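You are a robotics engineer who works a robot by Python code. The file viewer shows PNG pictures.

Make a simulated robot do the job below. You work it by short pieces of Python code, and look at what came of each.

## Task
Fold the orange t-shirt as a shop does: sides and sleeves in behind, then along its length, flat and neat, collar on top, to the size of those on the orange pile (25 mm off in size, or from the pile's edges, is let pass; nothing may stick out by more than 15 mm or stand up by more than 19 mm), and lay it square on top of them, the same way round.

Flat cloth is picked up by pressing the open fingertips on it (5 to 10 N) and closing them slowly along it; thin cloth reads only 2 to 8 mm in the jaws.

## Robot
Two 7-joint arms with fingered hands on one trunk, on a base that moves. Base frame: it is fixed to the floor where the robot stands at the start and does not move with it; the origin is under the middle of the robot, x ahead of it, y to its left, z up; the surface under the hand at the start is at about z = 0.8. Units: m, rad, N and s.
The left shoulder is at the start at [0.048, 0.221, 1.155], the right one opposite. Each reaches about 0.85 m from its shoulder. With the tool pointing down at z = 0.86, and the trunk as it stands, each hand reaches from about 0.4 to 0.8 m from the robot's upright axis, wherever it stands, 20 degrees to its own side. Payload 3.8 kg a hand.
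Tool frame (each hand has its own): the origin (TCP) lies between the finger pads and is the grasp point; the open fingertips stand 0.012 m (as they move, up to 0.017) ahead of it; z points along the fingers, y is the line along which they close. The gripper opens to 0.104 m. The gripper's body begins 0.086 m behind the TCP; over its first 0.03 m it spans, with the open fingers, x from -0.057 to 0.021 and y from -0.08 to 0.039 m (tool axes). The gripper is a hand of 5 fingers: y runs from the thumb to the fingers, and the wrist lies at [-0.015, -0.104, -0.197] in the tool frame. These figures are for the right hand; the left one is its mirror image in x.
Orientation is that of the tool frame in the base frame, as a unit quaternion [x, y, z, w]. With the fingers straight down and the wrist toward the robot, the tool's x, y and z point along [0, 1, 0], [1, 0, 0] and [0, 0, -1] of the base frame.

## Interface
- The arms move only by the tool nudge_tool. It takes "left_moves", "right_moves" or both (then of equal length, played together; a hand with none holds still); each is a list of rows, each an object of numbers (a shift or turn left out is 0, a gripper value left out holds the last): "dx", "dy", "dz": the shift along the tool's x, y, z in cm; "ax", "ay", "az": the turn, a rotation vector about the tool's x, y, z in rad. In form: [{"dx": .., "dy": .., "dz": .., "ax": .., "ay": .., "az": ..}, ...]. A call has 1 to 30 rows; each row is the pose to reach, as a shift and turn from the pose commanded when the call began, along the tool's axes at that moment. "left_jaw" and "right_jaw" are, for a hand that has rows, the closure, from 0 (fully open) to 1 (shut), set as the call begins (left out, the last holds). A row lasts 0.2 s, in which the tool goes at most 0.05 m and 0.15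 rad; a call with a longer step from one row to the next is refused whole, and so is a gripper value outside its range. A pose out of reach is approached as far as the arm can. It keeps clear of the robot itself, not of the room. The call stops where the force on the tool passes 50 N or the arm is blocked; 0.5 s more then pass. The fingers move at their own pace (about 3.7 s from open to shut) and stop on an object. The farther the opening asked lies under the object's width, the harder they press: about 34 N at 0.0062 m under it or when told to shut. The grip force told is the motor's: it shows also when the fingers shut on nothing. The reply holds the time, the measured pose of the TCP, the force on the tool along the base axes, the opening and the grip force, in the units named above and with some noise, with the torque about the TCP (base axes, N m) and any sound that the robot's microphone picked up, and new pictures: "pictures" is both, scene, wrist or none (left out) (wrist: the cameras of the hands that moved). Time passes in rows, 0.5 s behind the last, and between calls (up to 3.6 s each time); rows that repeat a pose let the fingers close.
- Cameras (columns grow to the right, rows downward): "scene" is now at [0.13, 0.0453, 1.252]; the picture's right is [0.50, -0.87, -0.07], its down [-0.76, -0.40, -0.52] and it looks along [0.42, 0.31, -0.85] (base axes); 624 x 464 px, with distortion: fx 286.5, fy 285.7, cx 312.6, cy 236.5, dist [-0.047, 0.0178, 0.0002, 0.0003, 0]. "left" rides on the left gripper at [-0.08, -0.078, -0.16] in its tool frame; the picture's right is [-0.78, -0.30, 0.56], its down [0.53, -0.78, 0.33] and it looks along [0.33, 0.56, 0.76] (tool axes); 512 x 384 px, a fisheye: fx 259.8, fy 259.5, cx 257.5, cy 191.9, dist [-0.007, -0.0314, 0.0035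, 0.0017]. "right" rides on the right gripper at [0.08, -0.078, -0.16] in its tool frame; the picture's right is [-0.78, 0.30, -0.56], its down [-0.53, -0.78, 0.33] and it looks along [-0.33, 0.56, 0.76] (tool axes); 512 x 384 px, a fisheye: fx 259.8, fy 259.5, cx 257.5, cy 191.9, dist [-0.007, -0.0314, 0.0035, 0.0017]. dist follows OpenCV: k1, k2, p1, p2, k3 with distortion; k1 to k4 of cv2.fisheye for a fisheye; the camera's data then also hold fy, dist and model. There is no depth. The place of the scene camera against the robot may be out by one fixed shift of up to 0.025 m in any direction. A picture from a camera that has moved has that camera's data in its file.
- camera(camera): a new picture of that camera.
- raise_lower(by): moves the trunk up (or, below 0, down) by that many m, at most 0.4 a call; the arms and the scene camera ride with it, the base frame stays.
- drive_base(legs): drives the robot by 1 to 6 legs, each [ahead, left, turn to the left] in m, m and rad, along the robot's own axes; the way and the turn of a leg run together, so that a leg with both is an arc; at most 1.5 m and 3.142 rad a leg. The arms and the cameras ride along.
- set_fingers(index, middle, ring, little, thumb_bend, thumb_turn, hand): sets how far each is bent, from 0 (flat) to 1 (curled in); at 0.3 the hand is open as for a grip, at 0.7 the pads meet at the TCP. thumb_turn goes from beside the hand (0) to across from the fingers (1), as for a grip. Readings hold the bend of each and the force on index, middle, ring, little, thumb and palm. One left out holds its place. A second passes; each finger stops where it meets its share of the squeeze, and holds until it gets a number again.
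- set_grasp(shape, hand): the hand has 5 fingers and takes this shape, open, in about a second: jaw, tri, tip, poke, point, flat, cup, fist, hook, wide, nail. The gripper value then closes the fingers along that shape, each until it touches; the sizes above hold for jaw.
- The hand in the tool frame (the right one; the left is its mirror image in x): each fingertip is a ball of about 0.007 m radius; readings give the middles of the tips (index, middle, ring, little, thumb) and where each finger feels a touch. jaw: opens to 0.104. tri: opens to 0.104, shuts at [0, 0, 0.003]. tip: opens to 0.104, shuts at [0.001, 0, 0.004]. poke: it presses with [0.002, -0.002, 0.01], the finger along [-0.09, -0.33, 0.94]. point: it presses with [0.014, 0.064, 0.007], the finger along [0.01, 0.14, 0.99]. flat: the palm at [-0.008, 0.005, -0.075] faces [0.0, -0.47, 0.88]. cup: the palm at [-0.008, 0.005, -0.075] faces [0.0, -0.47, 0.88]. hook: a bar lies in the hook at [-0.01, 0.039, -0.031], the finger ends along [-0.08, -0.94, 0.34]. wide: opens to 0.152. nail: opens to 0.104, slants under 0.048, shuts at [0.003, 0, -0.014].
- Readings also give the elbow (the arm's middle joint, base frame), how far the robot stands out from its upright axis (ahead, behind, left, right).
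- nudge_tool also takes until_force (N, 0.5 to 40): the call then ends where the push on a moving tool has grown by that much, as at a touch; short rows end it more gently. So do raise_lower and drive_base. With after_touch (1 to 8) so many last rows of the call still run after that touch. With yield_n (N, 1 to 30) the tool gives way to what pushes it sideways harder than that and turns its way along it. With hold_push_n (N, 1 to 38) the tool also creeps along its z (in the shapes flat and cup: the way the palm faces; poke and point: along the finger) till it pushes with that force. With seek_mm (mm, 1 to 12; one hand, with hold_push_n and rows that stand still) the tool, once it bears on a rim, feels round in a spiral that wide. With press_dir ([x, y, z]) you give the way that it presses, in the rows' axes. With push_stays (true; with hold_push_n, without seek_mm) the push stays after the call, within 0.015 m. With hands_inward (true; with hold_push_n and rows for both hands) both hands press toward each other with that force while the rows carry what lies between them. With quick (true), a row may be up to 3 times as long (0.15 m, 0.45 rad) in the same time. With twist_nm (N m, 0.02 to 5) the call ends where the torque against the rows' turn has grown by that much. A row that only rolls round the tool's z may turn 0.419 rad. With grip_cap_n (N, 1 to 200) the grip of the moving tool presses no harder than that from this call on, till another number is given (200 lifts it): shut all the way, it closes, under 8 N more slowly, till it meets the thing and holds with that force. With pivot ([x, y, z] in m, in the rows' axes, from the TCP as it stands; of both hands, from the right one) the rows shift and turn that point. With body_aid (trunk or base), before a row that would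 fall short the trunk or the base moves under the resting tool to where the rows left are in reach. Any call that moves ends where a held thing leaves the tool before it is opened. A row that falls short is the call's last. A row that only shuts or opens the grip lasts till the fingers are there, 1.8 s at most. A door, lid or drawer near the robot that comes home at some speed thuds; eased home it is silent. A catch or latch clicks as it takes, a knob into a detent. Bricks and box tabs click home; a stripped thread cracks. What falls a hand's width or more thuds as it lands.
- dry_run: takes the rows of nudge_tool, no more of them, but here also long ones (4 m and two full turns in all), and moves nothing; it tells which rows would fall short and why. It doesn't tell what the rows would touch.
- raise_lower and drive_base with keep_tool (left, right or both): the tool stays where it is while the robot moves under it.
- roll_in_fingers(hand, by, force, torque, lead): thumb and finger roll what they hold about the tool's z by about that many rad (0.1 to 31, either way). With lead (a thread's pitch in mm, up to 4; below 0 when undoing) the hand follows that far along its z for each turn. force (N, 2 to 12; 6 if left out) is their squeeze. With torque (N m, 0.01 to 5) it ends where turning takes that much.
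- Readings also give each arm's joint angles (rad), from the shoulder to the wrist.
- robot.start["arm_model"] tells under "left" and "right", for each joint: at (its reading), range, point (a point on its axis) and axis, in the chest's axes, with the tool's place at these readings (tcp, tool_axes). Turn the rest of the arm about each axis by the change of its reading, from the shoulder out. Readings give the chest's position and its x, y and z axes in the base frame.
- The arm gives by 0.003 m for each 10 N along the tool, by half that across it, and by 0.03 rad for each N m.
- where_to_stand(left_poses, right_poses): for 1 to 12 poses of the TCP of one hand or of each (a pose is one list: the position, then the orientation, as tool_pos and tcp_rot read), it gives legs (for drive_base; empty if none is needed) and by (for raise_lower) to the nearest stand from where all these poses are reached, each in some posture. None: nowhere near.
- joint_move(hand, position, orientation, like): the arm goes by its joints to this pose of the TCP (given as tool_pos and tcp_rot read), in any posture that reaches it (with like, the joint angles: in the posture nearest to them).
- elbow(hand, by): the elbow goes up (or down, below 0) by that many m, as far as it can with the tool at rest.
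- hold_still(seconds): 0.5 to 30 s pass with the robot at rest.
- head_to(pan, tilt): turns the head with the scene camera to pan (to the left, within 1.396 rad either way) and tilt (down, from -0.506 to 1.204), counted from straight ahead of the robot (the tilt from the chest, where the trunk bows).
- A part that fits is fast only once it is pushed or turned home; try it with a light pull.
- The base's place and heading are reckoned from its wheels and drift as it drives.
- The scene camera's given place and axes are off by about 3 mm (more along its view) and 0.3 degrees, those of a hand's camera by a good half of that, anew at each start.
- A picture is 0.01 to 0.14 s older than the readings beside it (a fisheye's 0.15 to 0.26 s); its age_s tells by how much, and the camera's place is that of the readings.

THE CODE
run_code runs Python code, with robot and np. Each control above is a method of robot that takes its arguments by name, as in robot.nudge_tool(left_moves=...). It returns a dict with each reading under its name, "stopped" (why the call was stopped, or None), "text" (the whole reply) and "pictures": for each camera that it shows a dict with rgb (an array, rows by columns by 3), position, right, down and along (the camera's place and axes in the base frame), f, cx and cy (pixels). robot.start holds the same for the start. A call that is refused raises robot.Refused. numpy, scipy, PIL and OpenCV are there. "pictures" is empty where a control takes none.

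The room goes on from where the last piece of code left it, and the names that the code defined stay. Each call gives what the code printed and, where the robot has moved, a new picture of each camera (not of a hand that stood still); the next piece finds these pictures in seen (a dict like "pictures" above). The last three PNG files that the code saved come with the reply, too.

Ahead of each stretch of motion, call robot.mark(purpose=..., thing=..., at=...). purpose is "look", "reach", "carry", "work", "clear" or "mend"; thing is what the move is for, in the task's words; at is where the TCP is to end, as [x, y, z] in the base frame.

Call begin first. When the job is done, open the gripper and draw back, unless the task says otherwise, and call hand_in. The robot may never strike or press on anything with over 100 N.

Request:
begin()

```text
The code runs in /workdir/runs/start0.
clock: 0.0
left_tool_pos: [0.4035, 0.4143, 1.0166]
left_tcp_rot: [0.709, 0.705, 0.001, 0.003]
left_contact_force: [0.0, 0.0, 0.0]
left_moment: [0.0, 0.0, 0.0]
left_gripper_width: 0.1036
left_gripper_force: 0.0
left_shape: jaw
left_bend: [0.3, 0.3, 0.3, 0.3, 0.3, 0.97]
left_finger forces: [0.1, 0.0, 0.1, 0.0, 0.0, 0.1]
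left_fingertips: [[-0.0056, 0.0577, 0.0029], [0.011, 0.0588, 0.0038], [0.0282, 0.0595, 0.0001], [0.0422, 0.0576, -0.0195], [-0.0004, -0.0591, 0.0023]]
left_joint angles: [0.0, 0.956, 0.682, 2.217, 1.122, -1.67, 0.199]
left_elbow: [0.05, 0.4699, 1.0]
right_tool_pos: [0.4934, 0.0527, 1.0311]
right_tcp_rot: [0.707, 0.708, 0.001, -0.005]
right_contact_force: [0.0, 0.0, 0.0]
right_moment: [0.0, 0.0, 0.0]
right_gripper_width: 0.1037
right_gripper_force: 0.0
right_shape: jaw
right_bend: [0.3, 0.3, 0.3, 0.3, 0.3, 0.97]
right_finger forces: [0.0, 0.0, 0.0, 0.0, 0.1, 0.1]
right_fingertips: [[0.0057, 0.0584, 0.0031], [-0.011, 0.059, 0.0043], [-0.0277, 0.0579, 0.0008], [-0.0425, 0.0572, -0.0187], [-0.0003, -0.058, 0.0026]]
right_joint angles: [1.7, 0.307, -1.358, 1.796, -2.169, 1.682, -1.752]
right_elbow: [0.3351, -0.2819, 1.16]
trunk travel left (down, up): [-0.232, 0.224]
robot x, y, heading: [-0.0006, -0.0009, -0.001]
stands out: [0.57, 0.32, 0.54, 0.34]
chest position: [0.0087, 0.0001, 1.16]
chest axes: [[0.9912, 0.0, -0.1324], [0.0, 1.0, -0.0001], [0.1324, 0.0001, 0.9912]]
head pan, tilt: [0.524, 0.911]
at 0 s; pictures: scene, right, left
```

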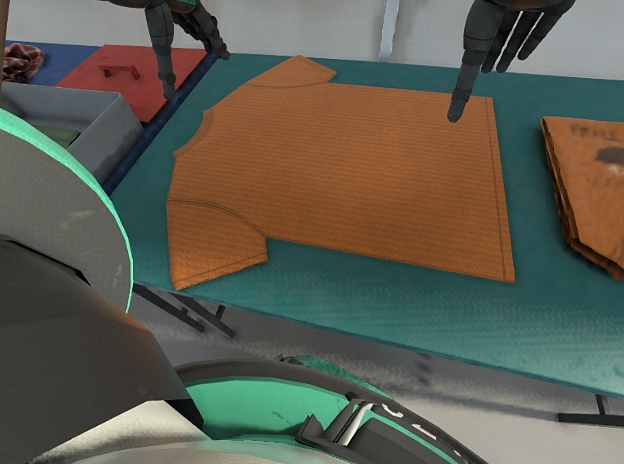

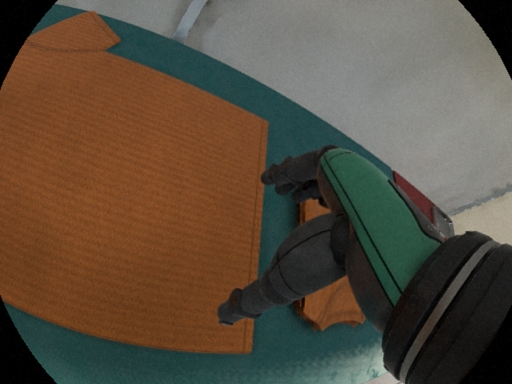

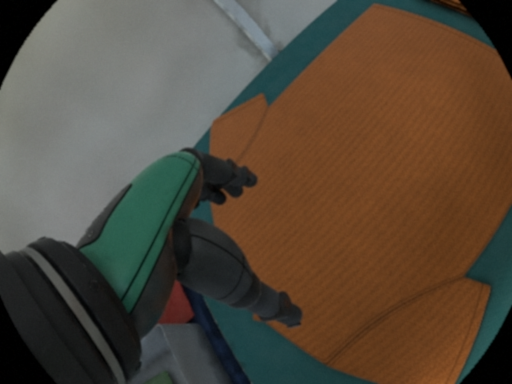

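```python
import numpy as np, cv2, json
from PIL import Image
s=robot.start
print(s.keys())
for k,p in s['pictures'].items():
    print(k,{a:(b if a!='rgb' else b.shape) for a,b in p.items()})
print(s['arm_model'])
print(s['text'])
Image.fromarray(s['pictures']['scene']['rgb']).resize((1248,928),Image.LANCZOS).save('s0.png')
```

```text
dict_keys(['stopped', 'text', 'clock', 'left_tool_pos', 'left_tcp_rot', 'left_contact_force', 'left_moment', 'left_gripper_width', 'left_gripper_force', 'left_shape', 'left_bend', 'left_finger forces', 'left_fingertips', 'left_joint angles', 'left_elbow', 'right_tool_pos', 'right_tcp_rot', 'right_contact_force', 'right_moment', 'right_gripper_width', 'right_gripper_force', 'right_shape', 'right_bend', 'right_finger forces', 'right_fingertips', 'right_joint angles', 'right_elbow', 'trunk travel left (down, up)', 'robot x, y, heading', 'stands out', 'chest position', 'chest axes', 'head pan, tilt', 'pictures', 'arm_model'])
scene {'position': array([0.13  , 0.0453, 1.252 ]), 'right': array([ 0.4953, -0.8662, -0.066 ]), 'down': array([-0.7597, -0.395 , -0.5166]), 'along': array([ 0.4214,  0.306 , -0.8537]), 'f': 286.5, 'cx': 312.6, 'cy': 236.5, 'fy': 285.7, 'dist': array([-0.047 ,  0.0178,  0.0002,  0.0003,  0.    ]), 'model': 'radial', 'age_s': 0.039, 'rgb': (464, 624, 3)}
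right {'position': array([0.4149, 0.1326, 1.1926]), 'right': array([ 0.2978, -0.7802,  0.5501]), 'down': array([-0.7769, -0.533 , -0.3353]), 'along': array([ 0.5548, -0.3275, -0.7648]), 'f': 259.8, 'cx': 257.5, 'cy': 191.9, 'fy': 259.5, 'dist': array([-0.007 , -0.0314,  0.0035,  0.0017]), 'model': 'fisheye', 'age_s': 0.213, 'rgb': (384, 512, 3)}
left {'position': array([0.3241, 0.336 , 1.1771]), 'right': array([-0.297 , -0.7754, -0.5572]), 'down': array([-0.7707,  0.5391, -0.3395]), 'along': array([ 0.5637,  0.3287, -0.7577]), 'f': 259.8, 'cx': 257.5, 'cy': 191.9, 'fy': 259.5, 'dist': array([-0.007 , -0.0314,  0.0035,  0.0017]), 'model': 'fisheye', 'age_s': 0.249, 'rgb': (384, 512, 3)}
{'left': {'at': [-0.00017, 0.95644, 0.68277, 2.21622, 1.12225, -1.67028, 0.19984], 'range': [[-1.15192, 2.96706], [-0.40143, 2.56563], [-2.56563, 2.56563], [0.03491, 2.51327], [-2.86234, 2.86234], [-2.00713, 2.00713], [-3.00197, 3.00197]], 'point': [[0.0397, 0.1519, 0.0002], [0.0397, 0.221, 0.0003], [0.0397, 0.2926, -0.0502], [0.0626, 0.4704, -0.1528], [0.1415, 0.475, -0.0776], [0.2797, 0.4302, 0.0916], [0.3185, 0.4299, 0.0526]], 'axis': [[0.0, -1.0, -0.0001], [1.0, 0.0, 0.0], [0.0, -0.8173, 0.5763], [0.631, -0.4471, -0.634], [-0.6198, 0.2012, -0.7586], [-0.1469, -0.9792, -0.1396], [-0.7056, 0.0048, 0.7086]], 'slides': [False, False, False, False, False, False, False], 'tcp': [0.4101, 0.4143, -0.0895], 'tool_axes': [[0.0064, 1.0, -0.0004], [0.9905, -0.0063, 0.137], [0.137, -0.0013, -0.9906]]}, 'right': {'at': [1.7003, 0.30648, -1.35839, 1.79525, -2.16892, 1.6825, -1.75249], 'range': [[-1.15192, 2.96706], [-0.40143, 2.56563], [-2.56563, 2.56563], [0.03491, 2.51327], [-2.86234, 2.86234], [-2.00713, 2.00713], [-3.00197, 3.00197]], 'point': [[0.0397, -0.1522, 0.0002], [0.0397, -0.2212, 0.0002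], [0.1225, -0.2477, 0.011], [0.3236, -0.2818, 0.0435], [0.3577, -0.182, 0.0711], [0.3684, 0.0357, 0.1188], [0.4069, 0.0361, 0.0795]], 'axis': [[0.0, -1.0, -0.0001], [0.1294, 0.0001, -0.9916], [0.9454, -0.3017, 0.1233], [-0.1895, -0.2011, 0.9611], [0.0482, 0.9757, 0.2137], [-0.7038, 0.185, -0.6859], [0.699, 0.0078, -0.7151]], 'slides': [False, False, False, False, False, False, False], 'tcp': [0.4972, 0.0525, -0.0633], 'tool_axes': [[-0.0023, 1.0, 0.0086], [0.9918, 0.0012, 0.1279], [0.1279, 0.0088, -0.9918]]}}
clock: 0.0
left_tool_pos: [0.4035, 0.4143, 1.0166]
left_tcp_rot: [0.709, 0.705, 0.001, 0.003]
left_contact_force: [0.0, 0.0, 0.0]
left_moment: [0.0, 0.0, 0.0]
left_gripper_width: 0.1036
left_gripper_force: 0.0
left_shape: jaw
left_bend: [0.3, 0.3, 0.3, 0.3, 0.3, 0.97]
left_finger forces: [0.1, 0.0, 0.1, 0.0, 0.0, 0.1]
left_fingertips: [[-0.0056, 0.0577, 0.0029], [0.011, 0.0588, 0.0038], [0.0282, 0.0595, 0.0001], [0.0422, 0.0576, -0.0195], [-0.0004, -0.0591, 0.0023]]
left_joint angles: [0.0, 0.956, 0.682, 2.217, 1.122, -1.67, 0.199]
left_elbow: [0.05, 0.4699, 1.0]
right_tool_pos: [0.4934, 0.0527, 1.0311]
right_tcp_rot: [0.707, 0.708, 0.001, -0.005]
right_contact_force: [0.0, 0.0, 0.0]
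right_moment: [0.0, 0.0, 0.0]
right_gripper_width: 0.1037
right_gripper_force: 0.0
right_shape: jaw
right_bend: [0.3, 0.3, 0.3, 0.3, 0.3, 0.97]
right_finger forces: [0.0, 0.0, 0.0, 0.0, 0.1, 0.1]
right_fingertips: [[0.0057, 0.0584, 0.0031], [-0.011, 0.059, 0.0043], [-0.0277, 0.0579, 0.0008], [-0.0425, 0.0572, -0.0187], [-0.0003, -0.058, 0.0026]]
right_joint angles: [1.7, 0.307, -1.358, 1.796, -2.169, 1.682, -1.752]
right_elbow: [0.3351, -0.2819, 1.16]
trunk travel left (down, up): [-0.232, 0.224]
robot x, y, heading: [-0.0006, -0.0009, -0.001]
stands out: [0.57, 0.32, 0.54, 0.34]
chest position: [0.0087, 0.0001, 1.16]
chest axes: [[0.9912, 0.0, -0.1324], [0.0, 1.0, -0.0001], [0.1324, 0.0001, 0.9912]]
head pan, tilt: [0.524, 0.911]
at 0 s; pictures: s0.png
```

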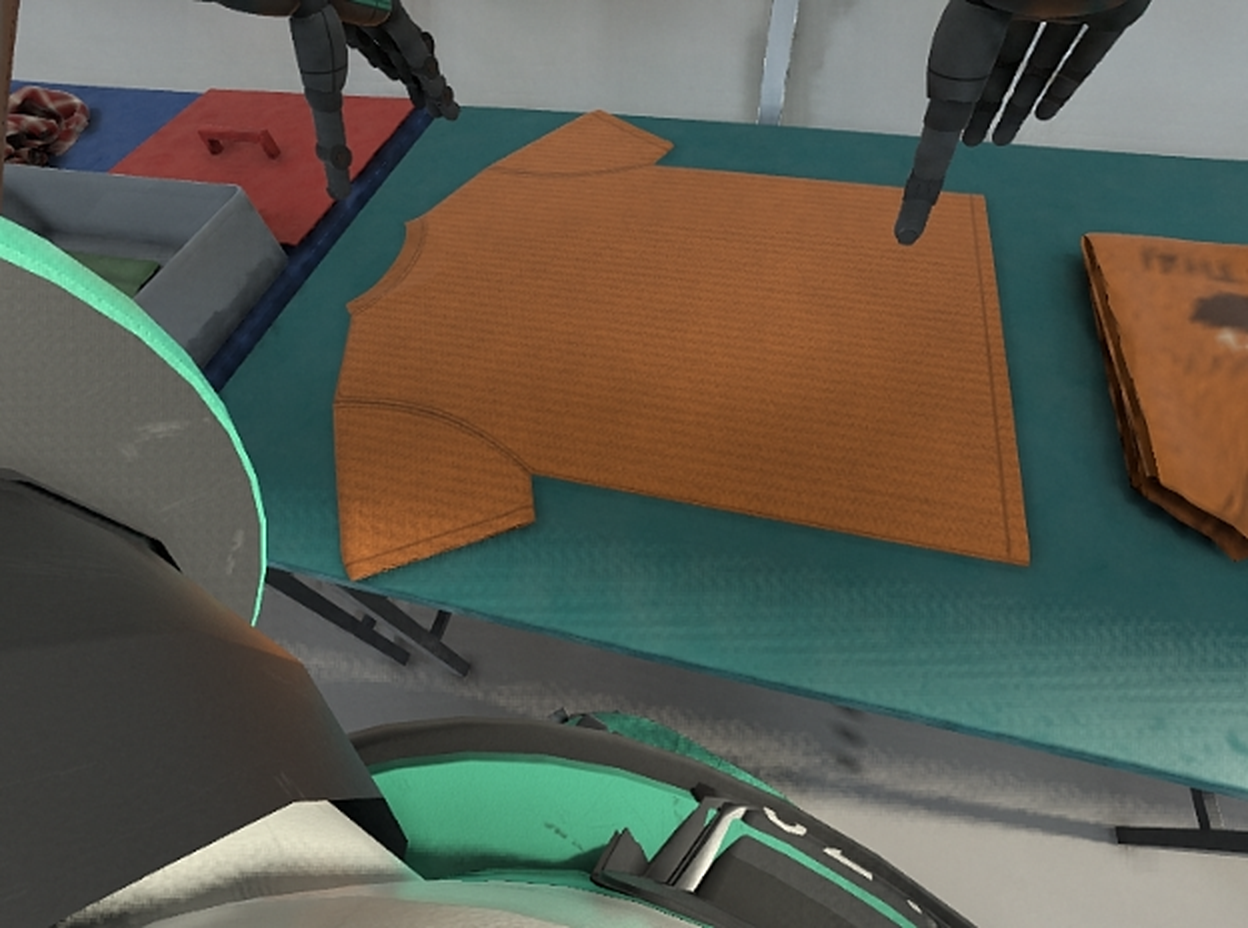

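```python
from scipy.spatial.transform import Rotation as Rot
def Kof(p): return np.array([[p['f'],0,p['cx']],[0,p.get('fy',p['f']),p['cy']],[0,0,1.]])
def Rof(p): return np.array([p['right'],p['down'],p['along']]).T
def rays(p,uv):
    uv=np.array(uv,float).reshape(-1,1,2)
    if p['model']=='fisheye': n=cv2.fisheye.undistortPoints(uv,Kof(p),np.array(p['dist'],float))
    else: n=cv2.undistortPoints(uv,Kof(p),np.array(p['dist'],float))
    n=n.reshape(-1,2); d=np.c_[n,np.ones(len(n))]@Rof(p).T
    return d/np.linalg.norm(d,axis=1)[:,None]
def bp(p,uv,z=0.8):
    d=rays(p,uv); o=np.array(p['position']); t=(z-o[2])/d[:,2]
    return o+d*t[:,None]
def proj(p,P):
    P=np.array(P,float).reshape(-1,3); c=(P-np.array(p['position']))@Rof(p)
    D=np.array(p['dist'],float)
    if p['model']=='fisheye':
        r=np.hypot(c[:,0],c[:,1]); th=np.arctan2(r,c[:,2])
        td=th*(1+D[0]*th**2+D[1]*th**4+D[2]*th**6+D[3]*th**8)
        x=td*c[:,0]/np.maximum(r,1e-9); y=td*c[:,1]/np.maximum(r,1e-9); bad=th>1.25
    else:
        zz=np.maximum(c[:,2],1e-3); a=c[:,0]/zz; b=c[:,1]/zz; r2=a*a+b*b
        k=1+D[0]*r2+D[1]*r2*r2+D[4]*r2**3
        x=a*k+2*D[2]*a*b+D[3]*(r2+2*a*a); y=b*k+D[2]*(r2+2*b*b)+2*D[3]*a*b; bad=(c[:,2]<0.02)|(r2>3)
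    uv=np.c_[x*p['f']+p['cx'],y*p.get('fy',p['f'])+p['cy']]; uv[bad]=-1000
    return uv
def ortho(p,z=0.8,xr=(0.1,0.9),yr=(-0.5,0.7),res=0.001,grid=0.05,name=None,pts=None):
    xs=np.arange(xr[1],xr[0],-res); ys=np.arange(yr[1],yr[0],-res)
    X,Y=np.meshgrid(xs,ys,indexing='ij')
    uv=proj(p,np.c_[X.ravel(),Y.ravel(),np.full(X.size,z)]).astype(np.float32)
    im=cv2.remap(p['rgb'],uv[:,0].reshape(X.shape),uv[:,1].reshape(X.shape),cv2.INTER_CUBIC)
    im=np.ascontiguousarray(im)
    if grid:
        ov=im.copy()
        for x in np.arange(np.ceil(xr[0]/grid)*grid,xr[1]+1e-6,grid):
            r=int(round((xr[1]-x)/res)); cv2.line(ov,(0,r),(im.shape[1],r),(255,255,255),1); cv2.putText(im,'%.2f'%x,(2,r-2),0,0.4,(255,255,0),1);cv2.putText(ov,'%.2f'%x,(2,r-2),0,0.4,(255,255,0),1)
        for y in np.arange(np.ceil(yr[0]/grid)*grid,yr[1]+1e-6,grid):
            c=int(round((yr[1]-y)/res)); cv2.line(ov,(c,0),(c,im.shape[0]),(255,255,255),1); cv2.putText(im,'%.2f'%y,(c+2,12),0,0.4,(255,255,0),1);cv2.putText(ov,'%.2f'%y,(c+2,12),0,0.4,(255,255,0),1)
        im=cv2.addWeighted(im,0.75,ov,0.25,0)
    if pts is not None:
        for q in pts: cv2.circle(im,(int(round((yr[1]-q[1])/res)),int(round((xr[1]-q[0])/res))),3,(0,255,255),1)
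    if name: Image.fromarray(im).save(name)
    return im
P0=s['pictures']
for k in P0: ortho(P0[k],name='o_%s.png'%k)
```

```text
at 0 s; pictures: o_scene.png, o_right.png, o_left.png
```

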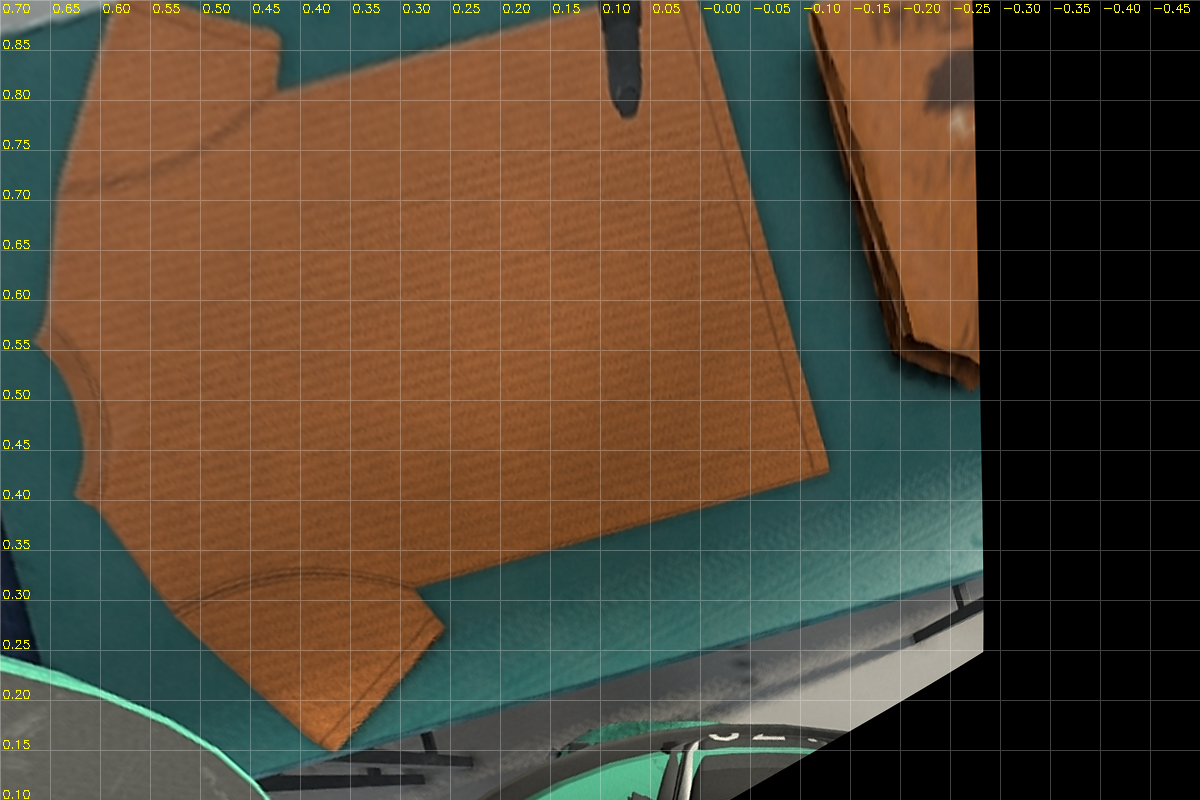

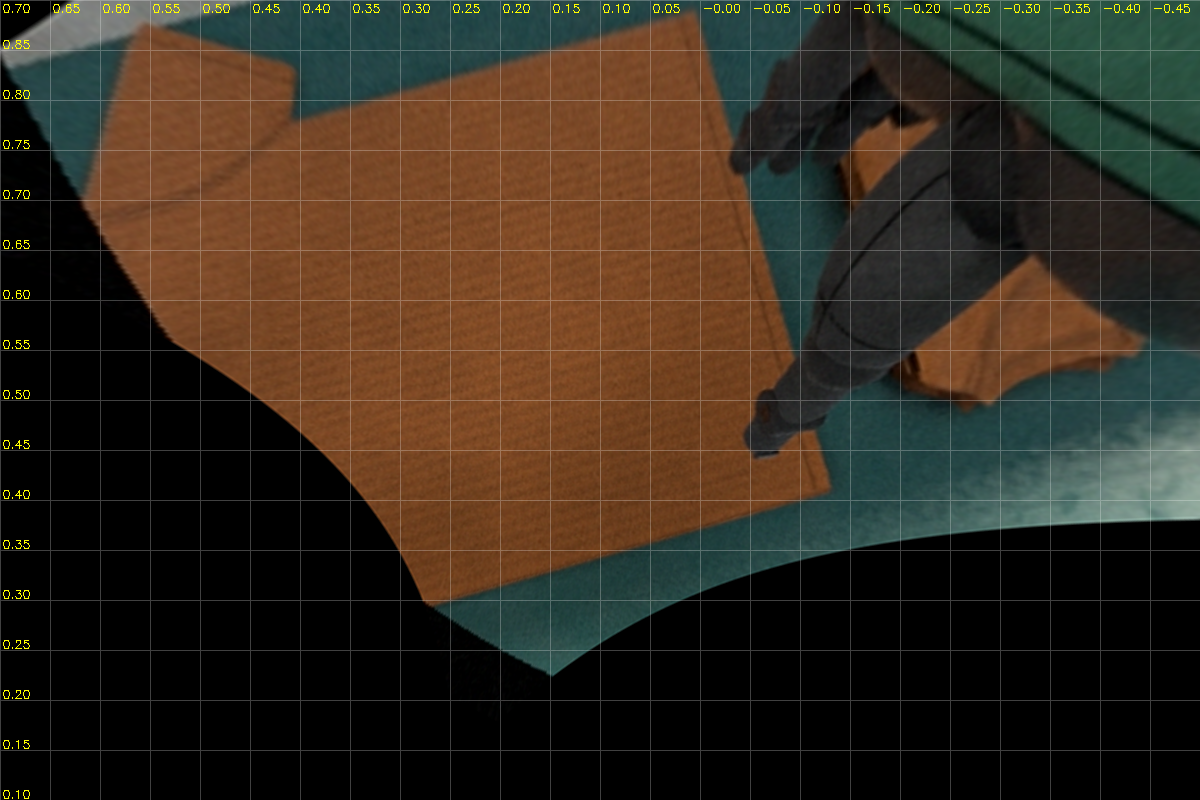

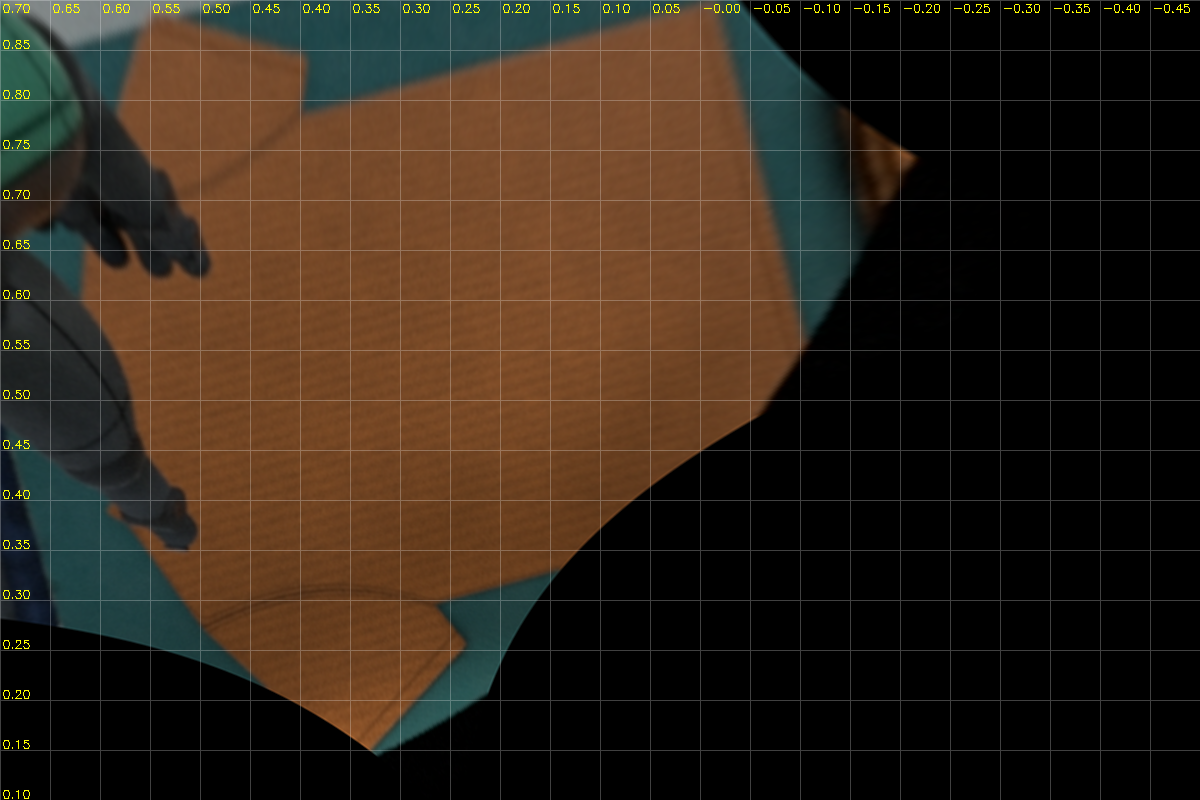

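```python
robot.mark(purpose="look",thing="orange pile",at=[0.4934,0.0527,1.0311])
r=robot.head_to(pan=-0.45,tilt=0.8)
print(r['text'])
P1=r['pictures']['scene']
print({a:(b if a!='rgb' else b.shape) for a,b in P1.items()})
Image.fromarray(P1['rgb']).resize((1248,928),Image.LANCZOS).save('s1.png')
ortho(P1,xr=(0.2,1.2),yr=(-0.9,0.3),name='o1.png');
```

```text
clock: 1.6
left_tool_pos: [0.4035, 0.4143, 1.0166]
left_tcp_rot: [0.709, 0.705, 0.001, 0.003]
left_contact_force: [-0.1, -0.2, 0.1]
left_moment: [0.03, -0.01, 0.01]
left_gripper_width: 0.1036
left_gripper_force: 0.1
left_shape: jaw
left_bend: [0.3, 0.3, 0.3, 0.3, 0.3, 0.97]
left_finger forces: [0.0, 0.0, 0.0, 0.0, 0.1, 0.0]
left_fingertips: [[-0.0056, 0.0577, 0.0029], [0.011, 0.0588, 0.0038], [0.0282, 0.0595, 0.0001], [0.0422, 0.0576, -0.0195], [-0.0004, -0.0591, 0.0023]]
left_joint angles: [0.0, 0.956, 0.682, 2.217, 1.122, -1.67, 0.199]
left_elbow: [0.05, 0.4699, 1.0]
right_tool_pos: [0.4934, 0.0527, 1.0311]
right_tcp_rot: [0.707, 0.708, 0.001, -0.005]
right_contact_force: [-0.2, 0.1, 0.0]
right_moment: [-0.01, -0.02, -0.01]
right_gripper_width: 0.1037
right_gripper_force: 0.1
right_shape: jaw
right_bend: [0.3, 0.3, 0.3, 0.3, 0.3, 0.97]
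right_finger forces: [0.0, 0.1, 0.1, 0.0, 0.0, 0.1]
right_fingertips: [[0.0057, 0.0584, 0.0031], [-0.011, 0.059, 0.0043], [-0.0277, 0.0579, 0.0008], [-0.0425, 0.0572, -0.0187], [-0.0003, -0.058, 0.0026]]
right_joint angles: [1.7, 0.307, -1.358, 1.796, -2.169, 1.682, -1.752]
right_elbow: [0.3351, -0.2819, 1.16]
trunk travel left (down, up): [-0.232, 0.224]
robot x, y, heading: [-0.0006, -0.0009, -0.001]
stands out: [0.57, 0.32, 0.54, 0.34]
chest position: [0.0087, 0.0001, 1.16]
chest axes: [[0.9912, 0.0, -0.1324], [0.0, 1.0, -0.0001], [0.1324, 0.0001, 0.9912]]
head pan, tilt: [-0.452, 0.799]
{'position': array([ 0.1414, -0.0427,  1.2613]), 'right': array([-0.4328, -0.8996,  0.0579]), 'down': array([-0.7311,  0.3128, -0.6063]), 'along': array([ 0.5273, -0.3048, -0.7931]), 'f': 286.5, 'cx': 312.6, 'cy': 236.5, 'fy': 285.7, 'dist': array([-0.047 ,  0.0178,  0.0002,  0.0003,  0.    ]), 'model': 'radial', 'age_s': 0.049, 'rgb': (464, 624, 3)}
at 2 s; pictures: scene, s1.png, o1.png
```

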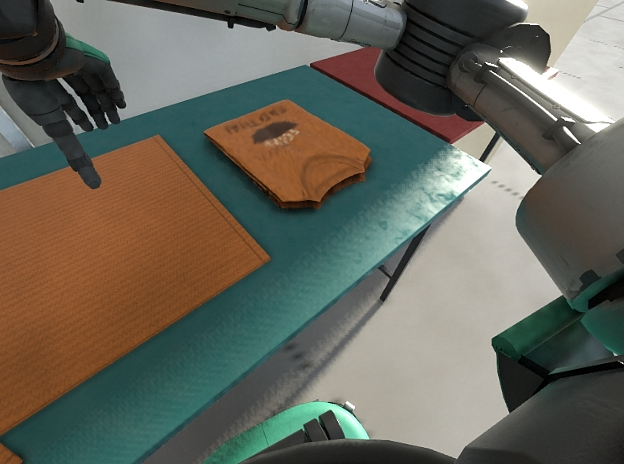

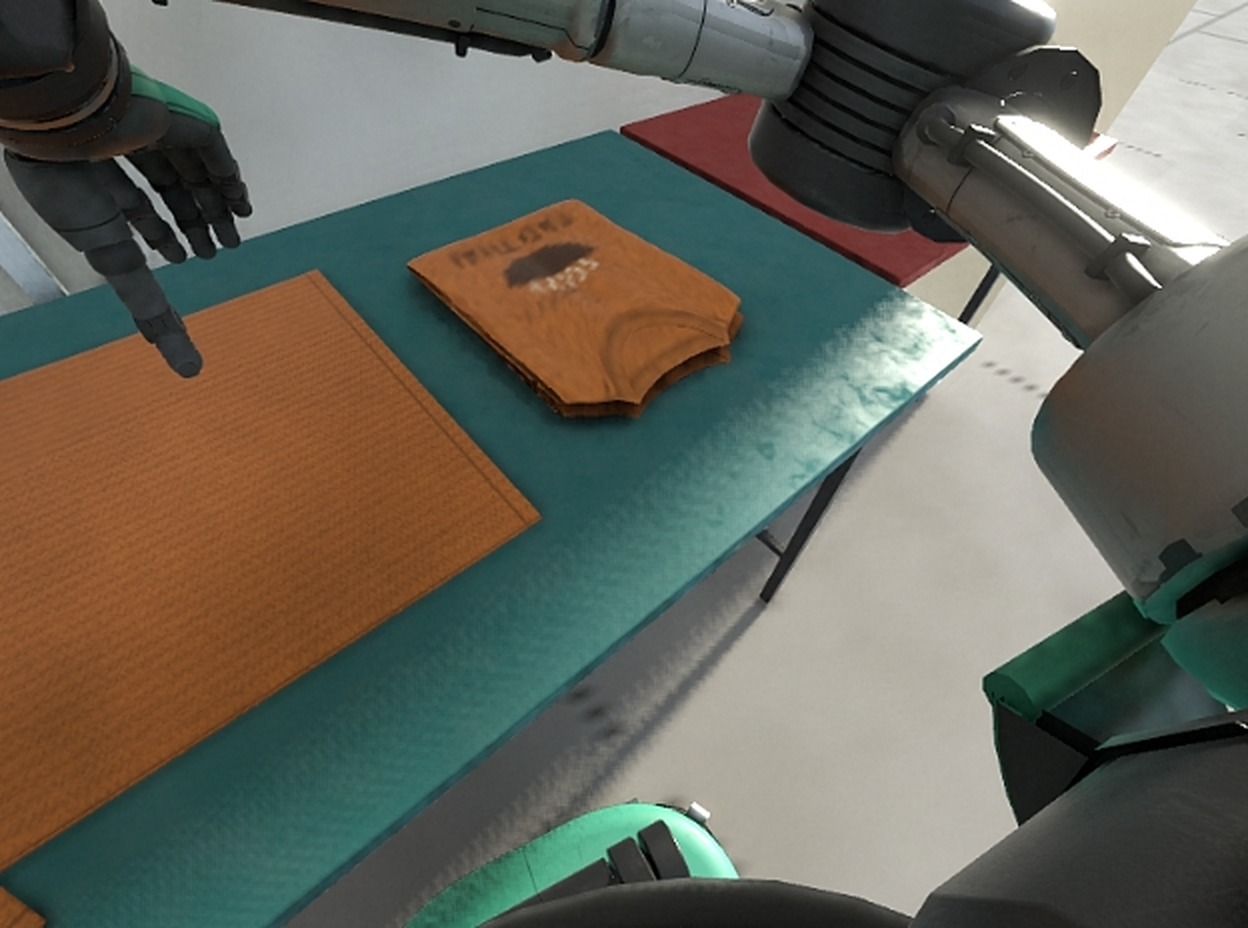

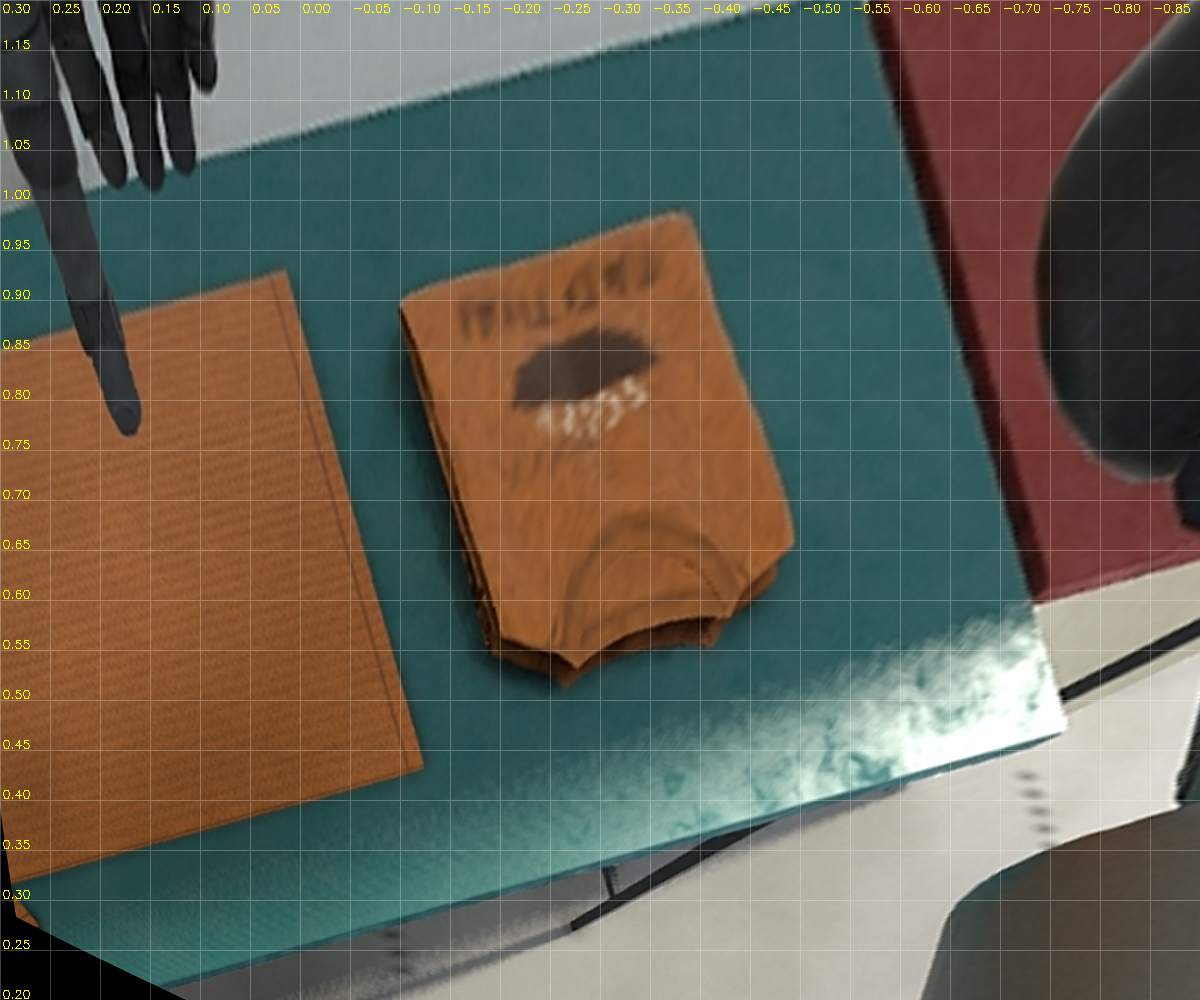

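```python
def crop(p,c,half=24,sc=12):
    x0,y0=int(c[0])-half,int(c[1])-half
    im=cv2.copyMakeBorder(p['rgb'],100,100,100,100,cv2.BORDER_CONSTANT)[y0+100:y0+100+2*half,x0+100:x0+100+2*half]
    return cv2.resize(im,None,fx=sc,fy=sc,interpolation=cv2.INTER_CUBIC),(x0,y0)
def orange_score(rgb):
    f=rgb.astype(np.float32); return (f[...,0]-0.5*(f[...,1]+f[...,2]))
def edge_pts(p,a,b,z=0.8,n=30,w=0.02,t0=0.1,t1=0.9):
    # a,b world xy approx; returns pixel coords of the orange/non-orange edge
    a=np.array(a,float);b=np.array(b,float);d=b-a;nn=np.array([-d[1],d[0]])/np.linalg.norm(d)
    S=orange_score(p['rgb']); out=[]
    ss=np.linspace(-w,w,161)
    for t in np.linspace(t0,t1,n):
        Q=a+t*d+ss[:,None]*nn
        uv=proj(p,np.c_[Q,np.full(len(Q),z)]).astype(np.float32)
        if uv.min()<2 or uv[:,0].max()>S.shape[1]-3 or uv[:,1].max()>S.shape[0]-3: continue
        v=cv2.remap(S,uv[:,0][None],uv[:,1][None],cv2.INTER_LINEAR)[0]
        lo,hi=np.median(v[:20]),np.median(v[-20:])
        if max(lo,hi)<25 or min(lo,hi)>-8: continue
        m=(lo+hi)/2; k=np.where(np.diff(np.sign(v-m))!=0)[0]
        if len(k)!=1: continue
        k=k[0]; f=(m-v[k])/(v[k+1]-v[k]); out.append(uv[k]*(1-f)+uv[k+1]*f)
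    return np.array(out).reshape(-1,2)
# approx outline in hand-camera frame
C={'hn':(0.412,-0.133),'an':(0.297,0.266),'sln':(0.257,0.237),'sun':(0.137,0.345),'shn':(0.272,0.503),'nn':(0.385,0.585),'nf':(0.54,0.63),'shf':(0.685,0.615),'suf':(0.88,0.555),'slf':(0.837,0.398),'af':(0.781,0.403),'hf':(0.892,0.0)}
CS={'hn':(0.428,-0.127),'an':(0.311,0.285),'sln':(0.273,0.256),'sun':(0.149,0.367),'shn':(0.285,0.528),'nn':(0.392,0.603),'nf':(0.575,0.655),'shf':(0.705,0.641),'suf':(0.912,0.58),'slf':(0.865,0.419),'af':(0.808,0.423),'hf':(0.927,0.012)}
E=[('hn','an'),('an','sln'),('sln','sun'),('sun','shn'),('shn','nn'),('nf','shf'),('shf','suf'),('suf','slf'),('slf','af'),('af','hf'),('hf','hn')]
cams={'s0':P0['scene'],'s1':P1,'l':P0['left'],'r':P0['right']}
obs={}
for k,p in cams.items():
    CC=CS if k[0]=='s' else C
    for e in E:
        q=edge_pts(p,CC[e[0]],CC[e[1]],t0=0.2 if 'a' in e[0]+e[1] else 0.1,t1=0.8)
        if len(q)>=6: obs[(k,e)]=q
print({k:len(v) for k,v in obs.items()})
from scipy.optimize import least_squares
names=list(C)
def adj(p,dp,dr):
    q=dict(p); R=Rot.from_rotvec(dr).as_matrix()
    q['position']=np.array(p['position'])+dp
    for a in ('right','down','along'): q[a]=R@np.array(p[a])
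    return q
def unpack(x):
    z=x[0]; sh=x[1:4]
    cc={'s0':adj(cams['s0'],sh,x[4:7]),'s1':adj(cams['s1'],sh,x[7:10]),'l':adj(cams['l'],x[10:13],x[13:16]),'r':adj(cams['r'],x[16:19],x[19:22])}
    pts=dict(zip(names,x[22:].reshape(-1,2)))
    return z,cc,pts
def res(x):
    z,cc,pts=unpack(x); R=[]
    for (k,e),q in obs.items():
        W=bp(cc[k],q,z)[:,:2]; a,b=pts[e[0]],pts[e[1]]; d=(b-a)/np.linalg.norm(b-a)
        R+=list(((W-a)@np.array([-d[1],d[0]]))/0.003)
    R+=list(x[1:4]/0.02)+list(x[4:10]/0.004)+list(x[10:13]/0.003)+list(x[13:16]/0.005)+list(x[16:19]/0.003)+list(x[19:22]/0.005)+[(z-0.8)/0.02]
    R+=list((x[22:]-np.array([C[n] for n in names]).ravel())/0.03)
    return np.array(R)
x0=np.r_[0.8,np.zeros(21),np.array([C[n] for n in names]).ravel()]
o=least_squares(res,x0,loss='soft_l1')
z,cc,pts=unpack(o.x)
np.set_printoptions(precision=4,suppress=True,linewidth=150)
print(z,o.x[1:4],o.x[4:10],o.x[10:22],np.std(res(o.x)))
for n in names: print(n,pts[n])
# fingertips check
def tips(r,h):
    R=Rot.from_quat(r[h+'_tcp_rot']).as_matrix(); return np.array(r[h+'_tool_pos'])+np.array(r[h+'_fingertips'])@R.T
for k in ('s0','s1'):
    im=cv2.resize(cams[k]['rgb'],None,fx=2,fy=2,interpolation=cv2.INTER_CUBIC)
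    for h in ('left','right'):
        for u in proj(cc[k],tips(s,h)): cv2.circle(im,(int(u[0]*2+.5),int(u[1]*2+.5)),4,(0,255,0),1)
    for u in proj(cc[k],[np.r_[pts[n],z] for n in names]): cv2.circle(im,(int(u[0]*2+.5),int(u[1]*2+.5)),4,(0,255,255),1)
    Image.fromarray(im).save('c_%s.png'%k)
```

```text
{('s0', ('hn', 'an')): 30, ('s0', ('an', 'sln')): 30, ('s0', ('sln', 'sun')): 30, ('s0', ('sun', 'shn')): 30, ('s0', ('shn', 'nn')): 30, ('s0', ('nf', 'shf')): 30, ('s0', ('shf', 'suf')): 30, ('s0', ('suf', 'slf')): 25, ('s0', ('slf', 'af')): 30, ('s0', ('af', 'hf')): 28, ('s0', ('hf', 'hn')): 30, ('s1', ('hn', 'an')): 30, ('s1', ('af', 'hf')): 26, ('s1', ('hf', 'hn')): 30, ('l', ('an', 'sln')): 30, ('l', ('sln', 'sun')): 30, ('l', ('shn', 'nn')): 30, ('l', ('nf', 'shf')): 9, ('l', ('shf', 'suf')): 11, ('l', ('suf', 'slf')): 23, ('l', ('slf', 'af')): 27, ('l', ('af', 'hf')): 30, ('l', ('hf', 'hn')): 6, ('r', ('hn', 'an')): 30, ('r', ('shf', 'suf')): 30, ('r', ('suf', 'slf')): 24, ('r', ('slf', 'af')): 30, ('r', ('af', 'hf')): 30, ('r', ('hf', 'hn')): 21}
0.8097943780909711 [-0.0076 -0.0054 -0.0144] [-0.0015 -0.0047  0.0008 -0.0026  0.0005  0.0006] [ 0.0011  0.0009 -0.0004  0.0019  0.0052  0.0047 -0.0003 -0.0005  0.0005 -0.002  -0.001  -0.0034] 0.15202741918981177
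hn [ 0.4081 -0.1275]
an [0.2968 0.2695]
sln [0.2581 0.2367]
sun [0.1361 0.3459]
shn [0.2672 0.4916]
nn [0.3887 0.5799]
nf [0.5392 0.6185]
shf [0.6757 0.6077]
suf [0.8695 0.5513]
slf [0.8252 0.3944]
af [0.7696 0.4011]
hf [0.8797 0.0048]
at 2 s; pictures: c_s0.png, c_s1.png
```

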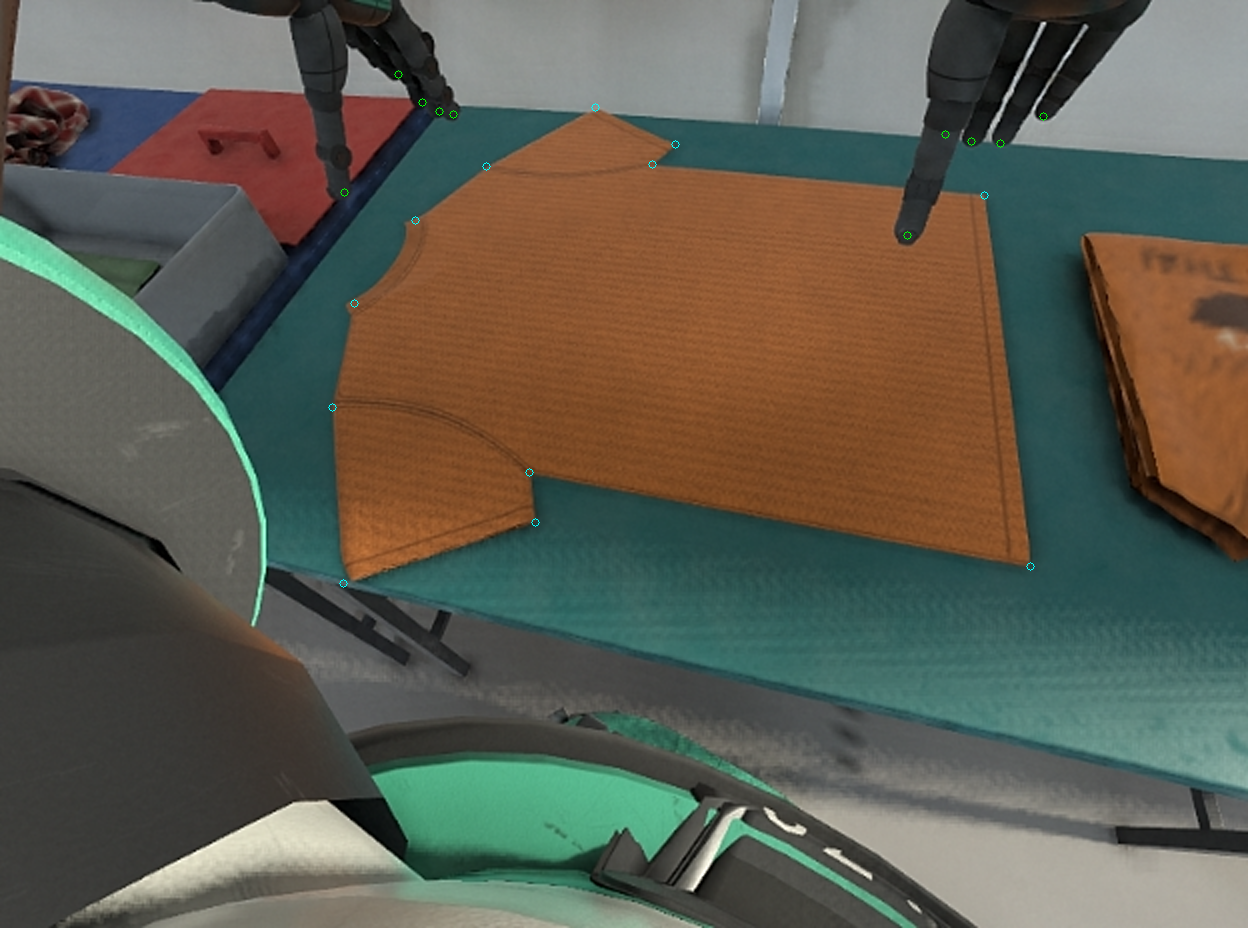

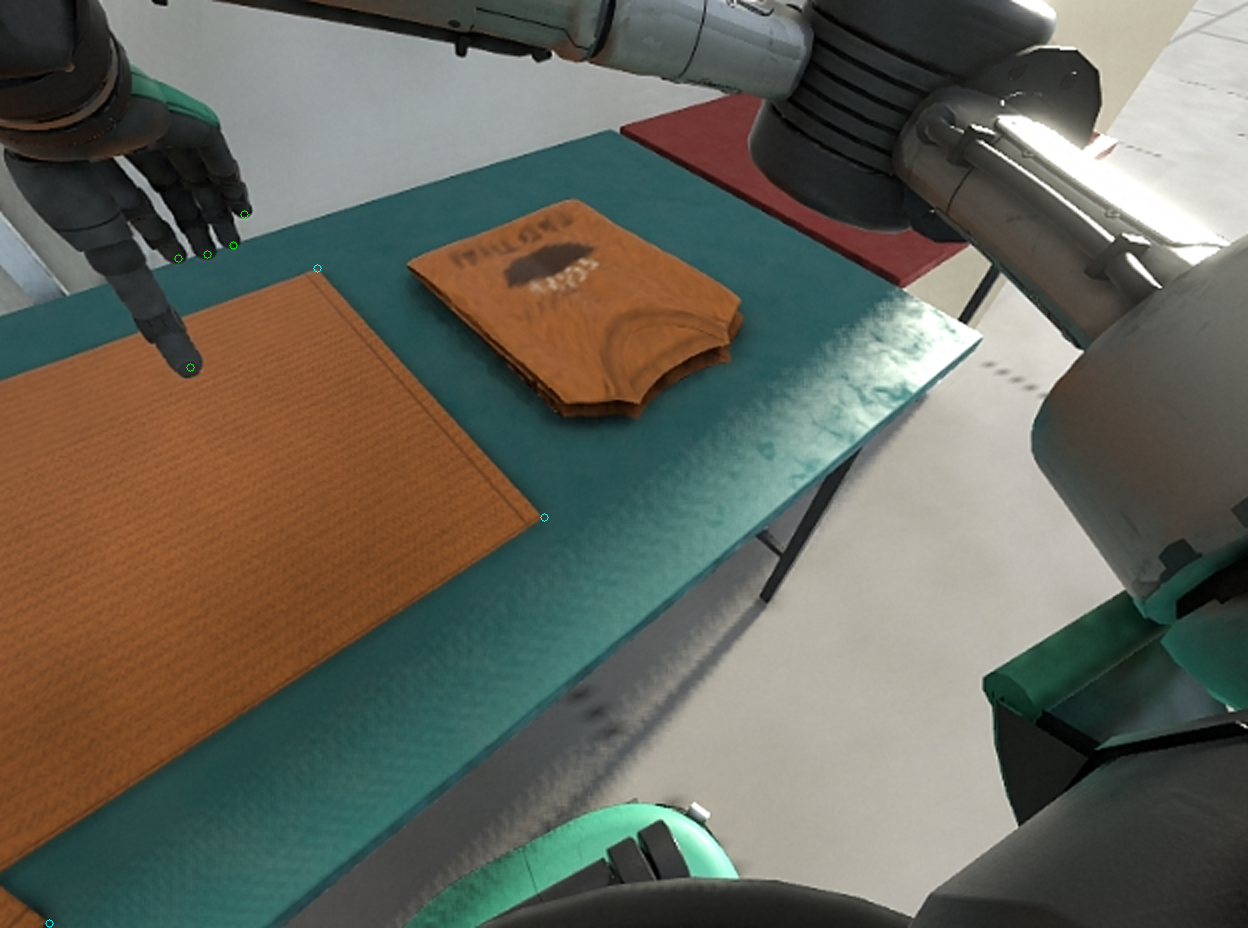

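```python
def zoom(p,x0,y0,x1,y1,sc,name,gain=1.0,step=10):
    im=cv2.resize(p['rgb'][y0:y1,x0:x1],None,fx=sc,fy=sc,interpolation=cv2.INTER_CUBIC)
    im=np.clip(im.astype(np.float32)*gain,0,255).astype(np.uint8)
    for x in range((x0//step+1)*step,x1,step):
        c=int((x-x0+.5)*sc); cv2.line(im,(c,0),(c,8),(255,255,0),1); cv2.putText(im,str(x),(c-12,20),0,0.35,(255,255,0),1)
    for y in range((y0//step+1)*step,y1,step):
        c=int((y-y0+.5)*sc); cv2.line(im,(0,c),(8,c),(255,255,0),1); cv2.putText(im,str(y),(10,c+4),0,0.35,(255,255,0),1)
    Image.fromarray(im).save(name)
zoom(P1,190,90,390,220,6,'z1.png',1.3)
zoom(P0['scene'],524,105,624,295,6,'z2.png',1.3)
zoom(P0['right'],280,180,390,345,6,'z3.png',1.6)
```

```text
at 2 s; pictures: z1.png, z2.png, z3.png
```

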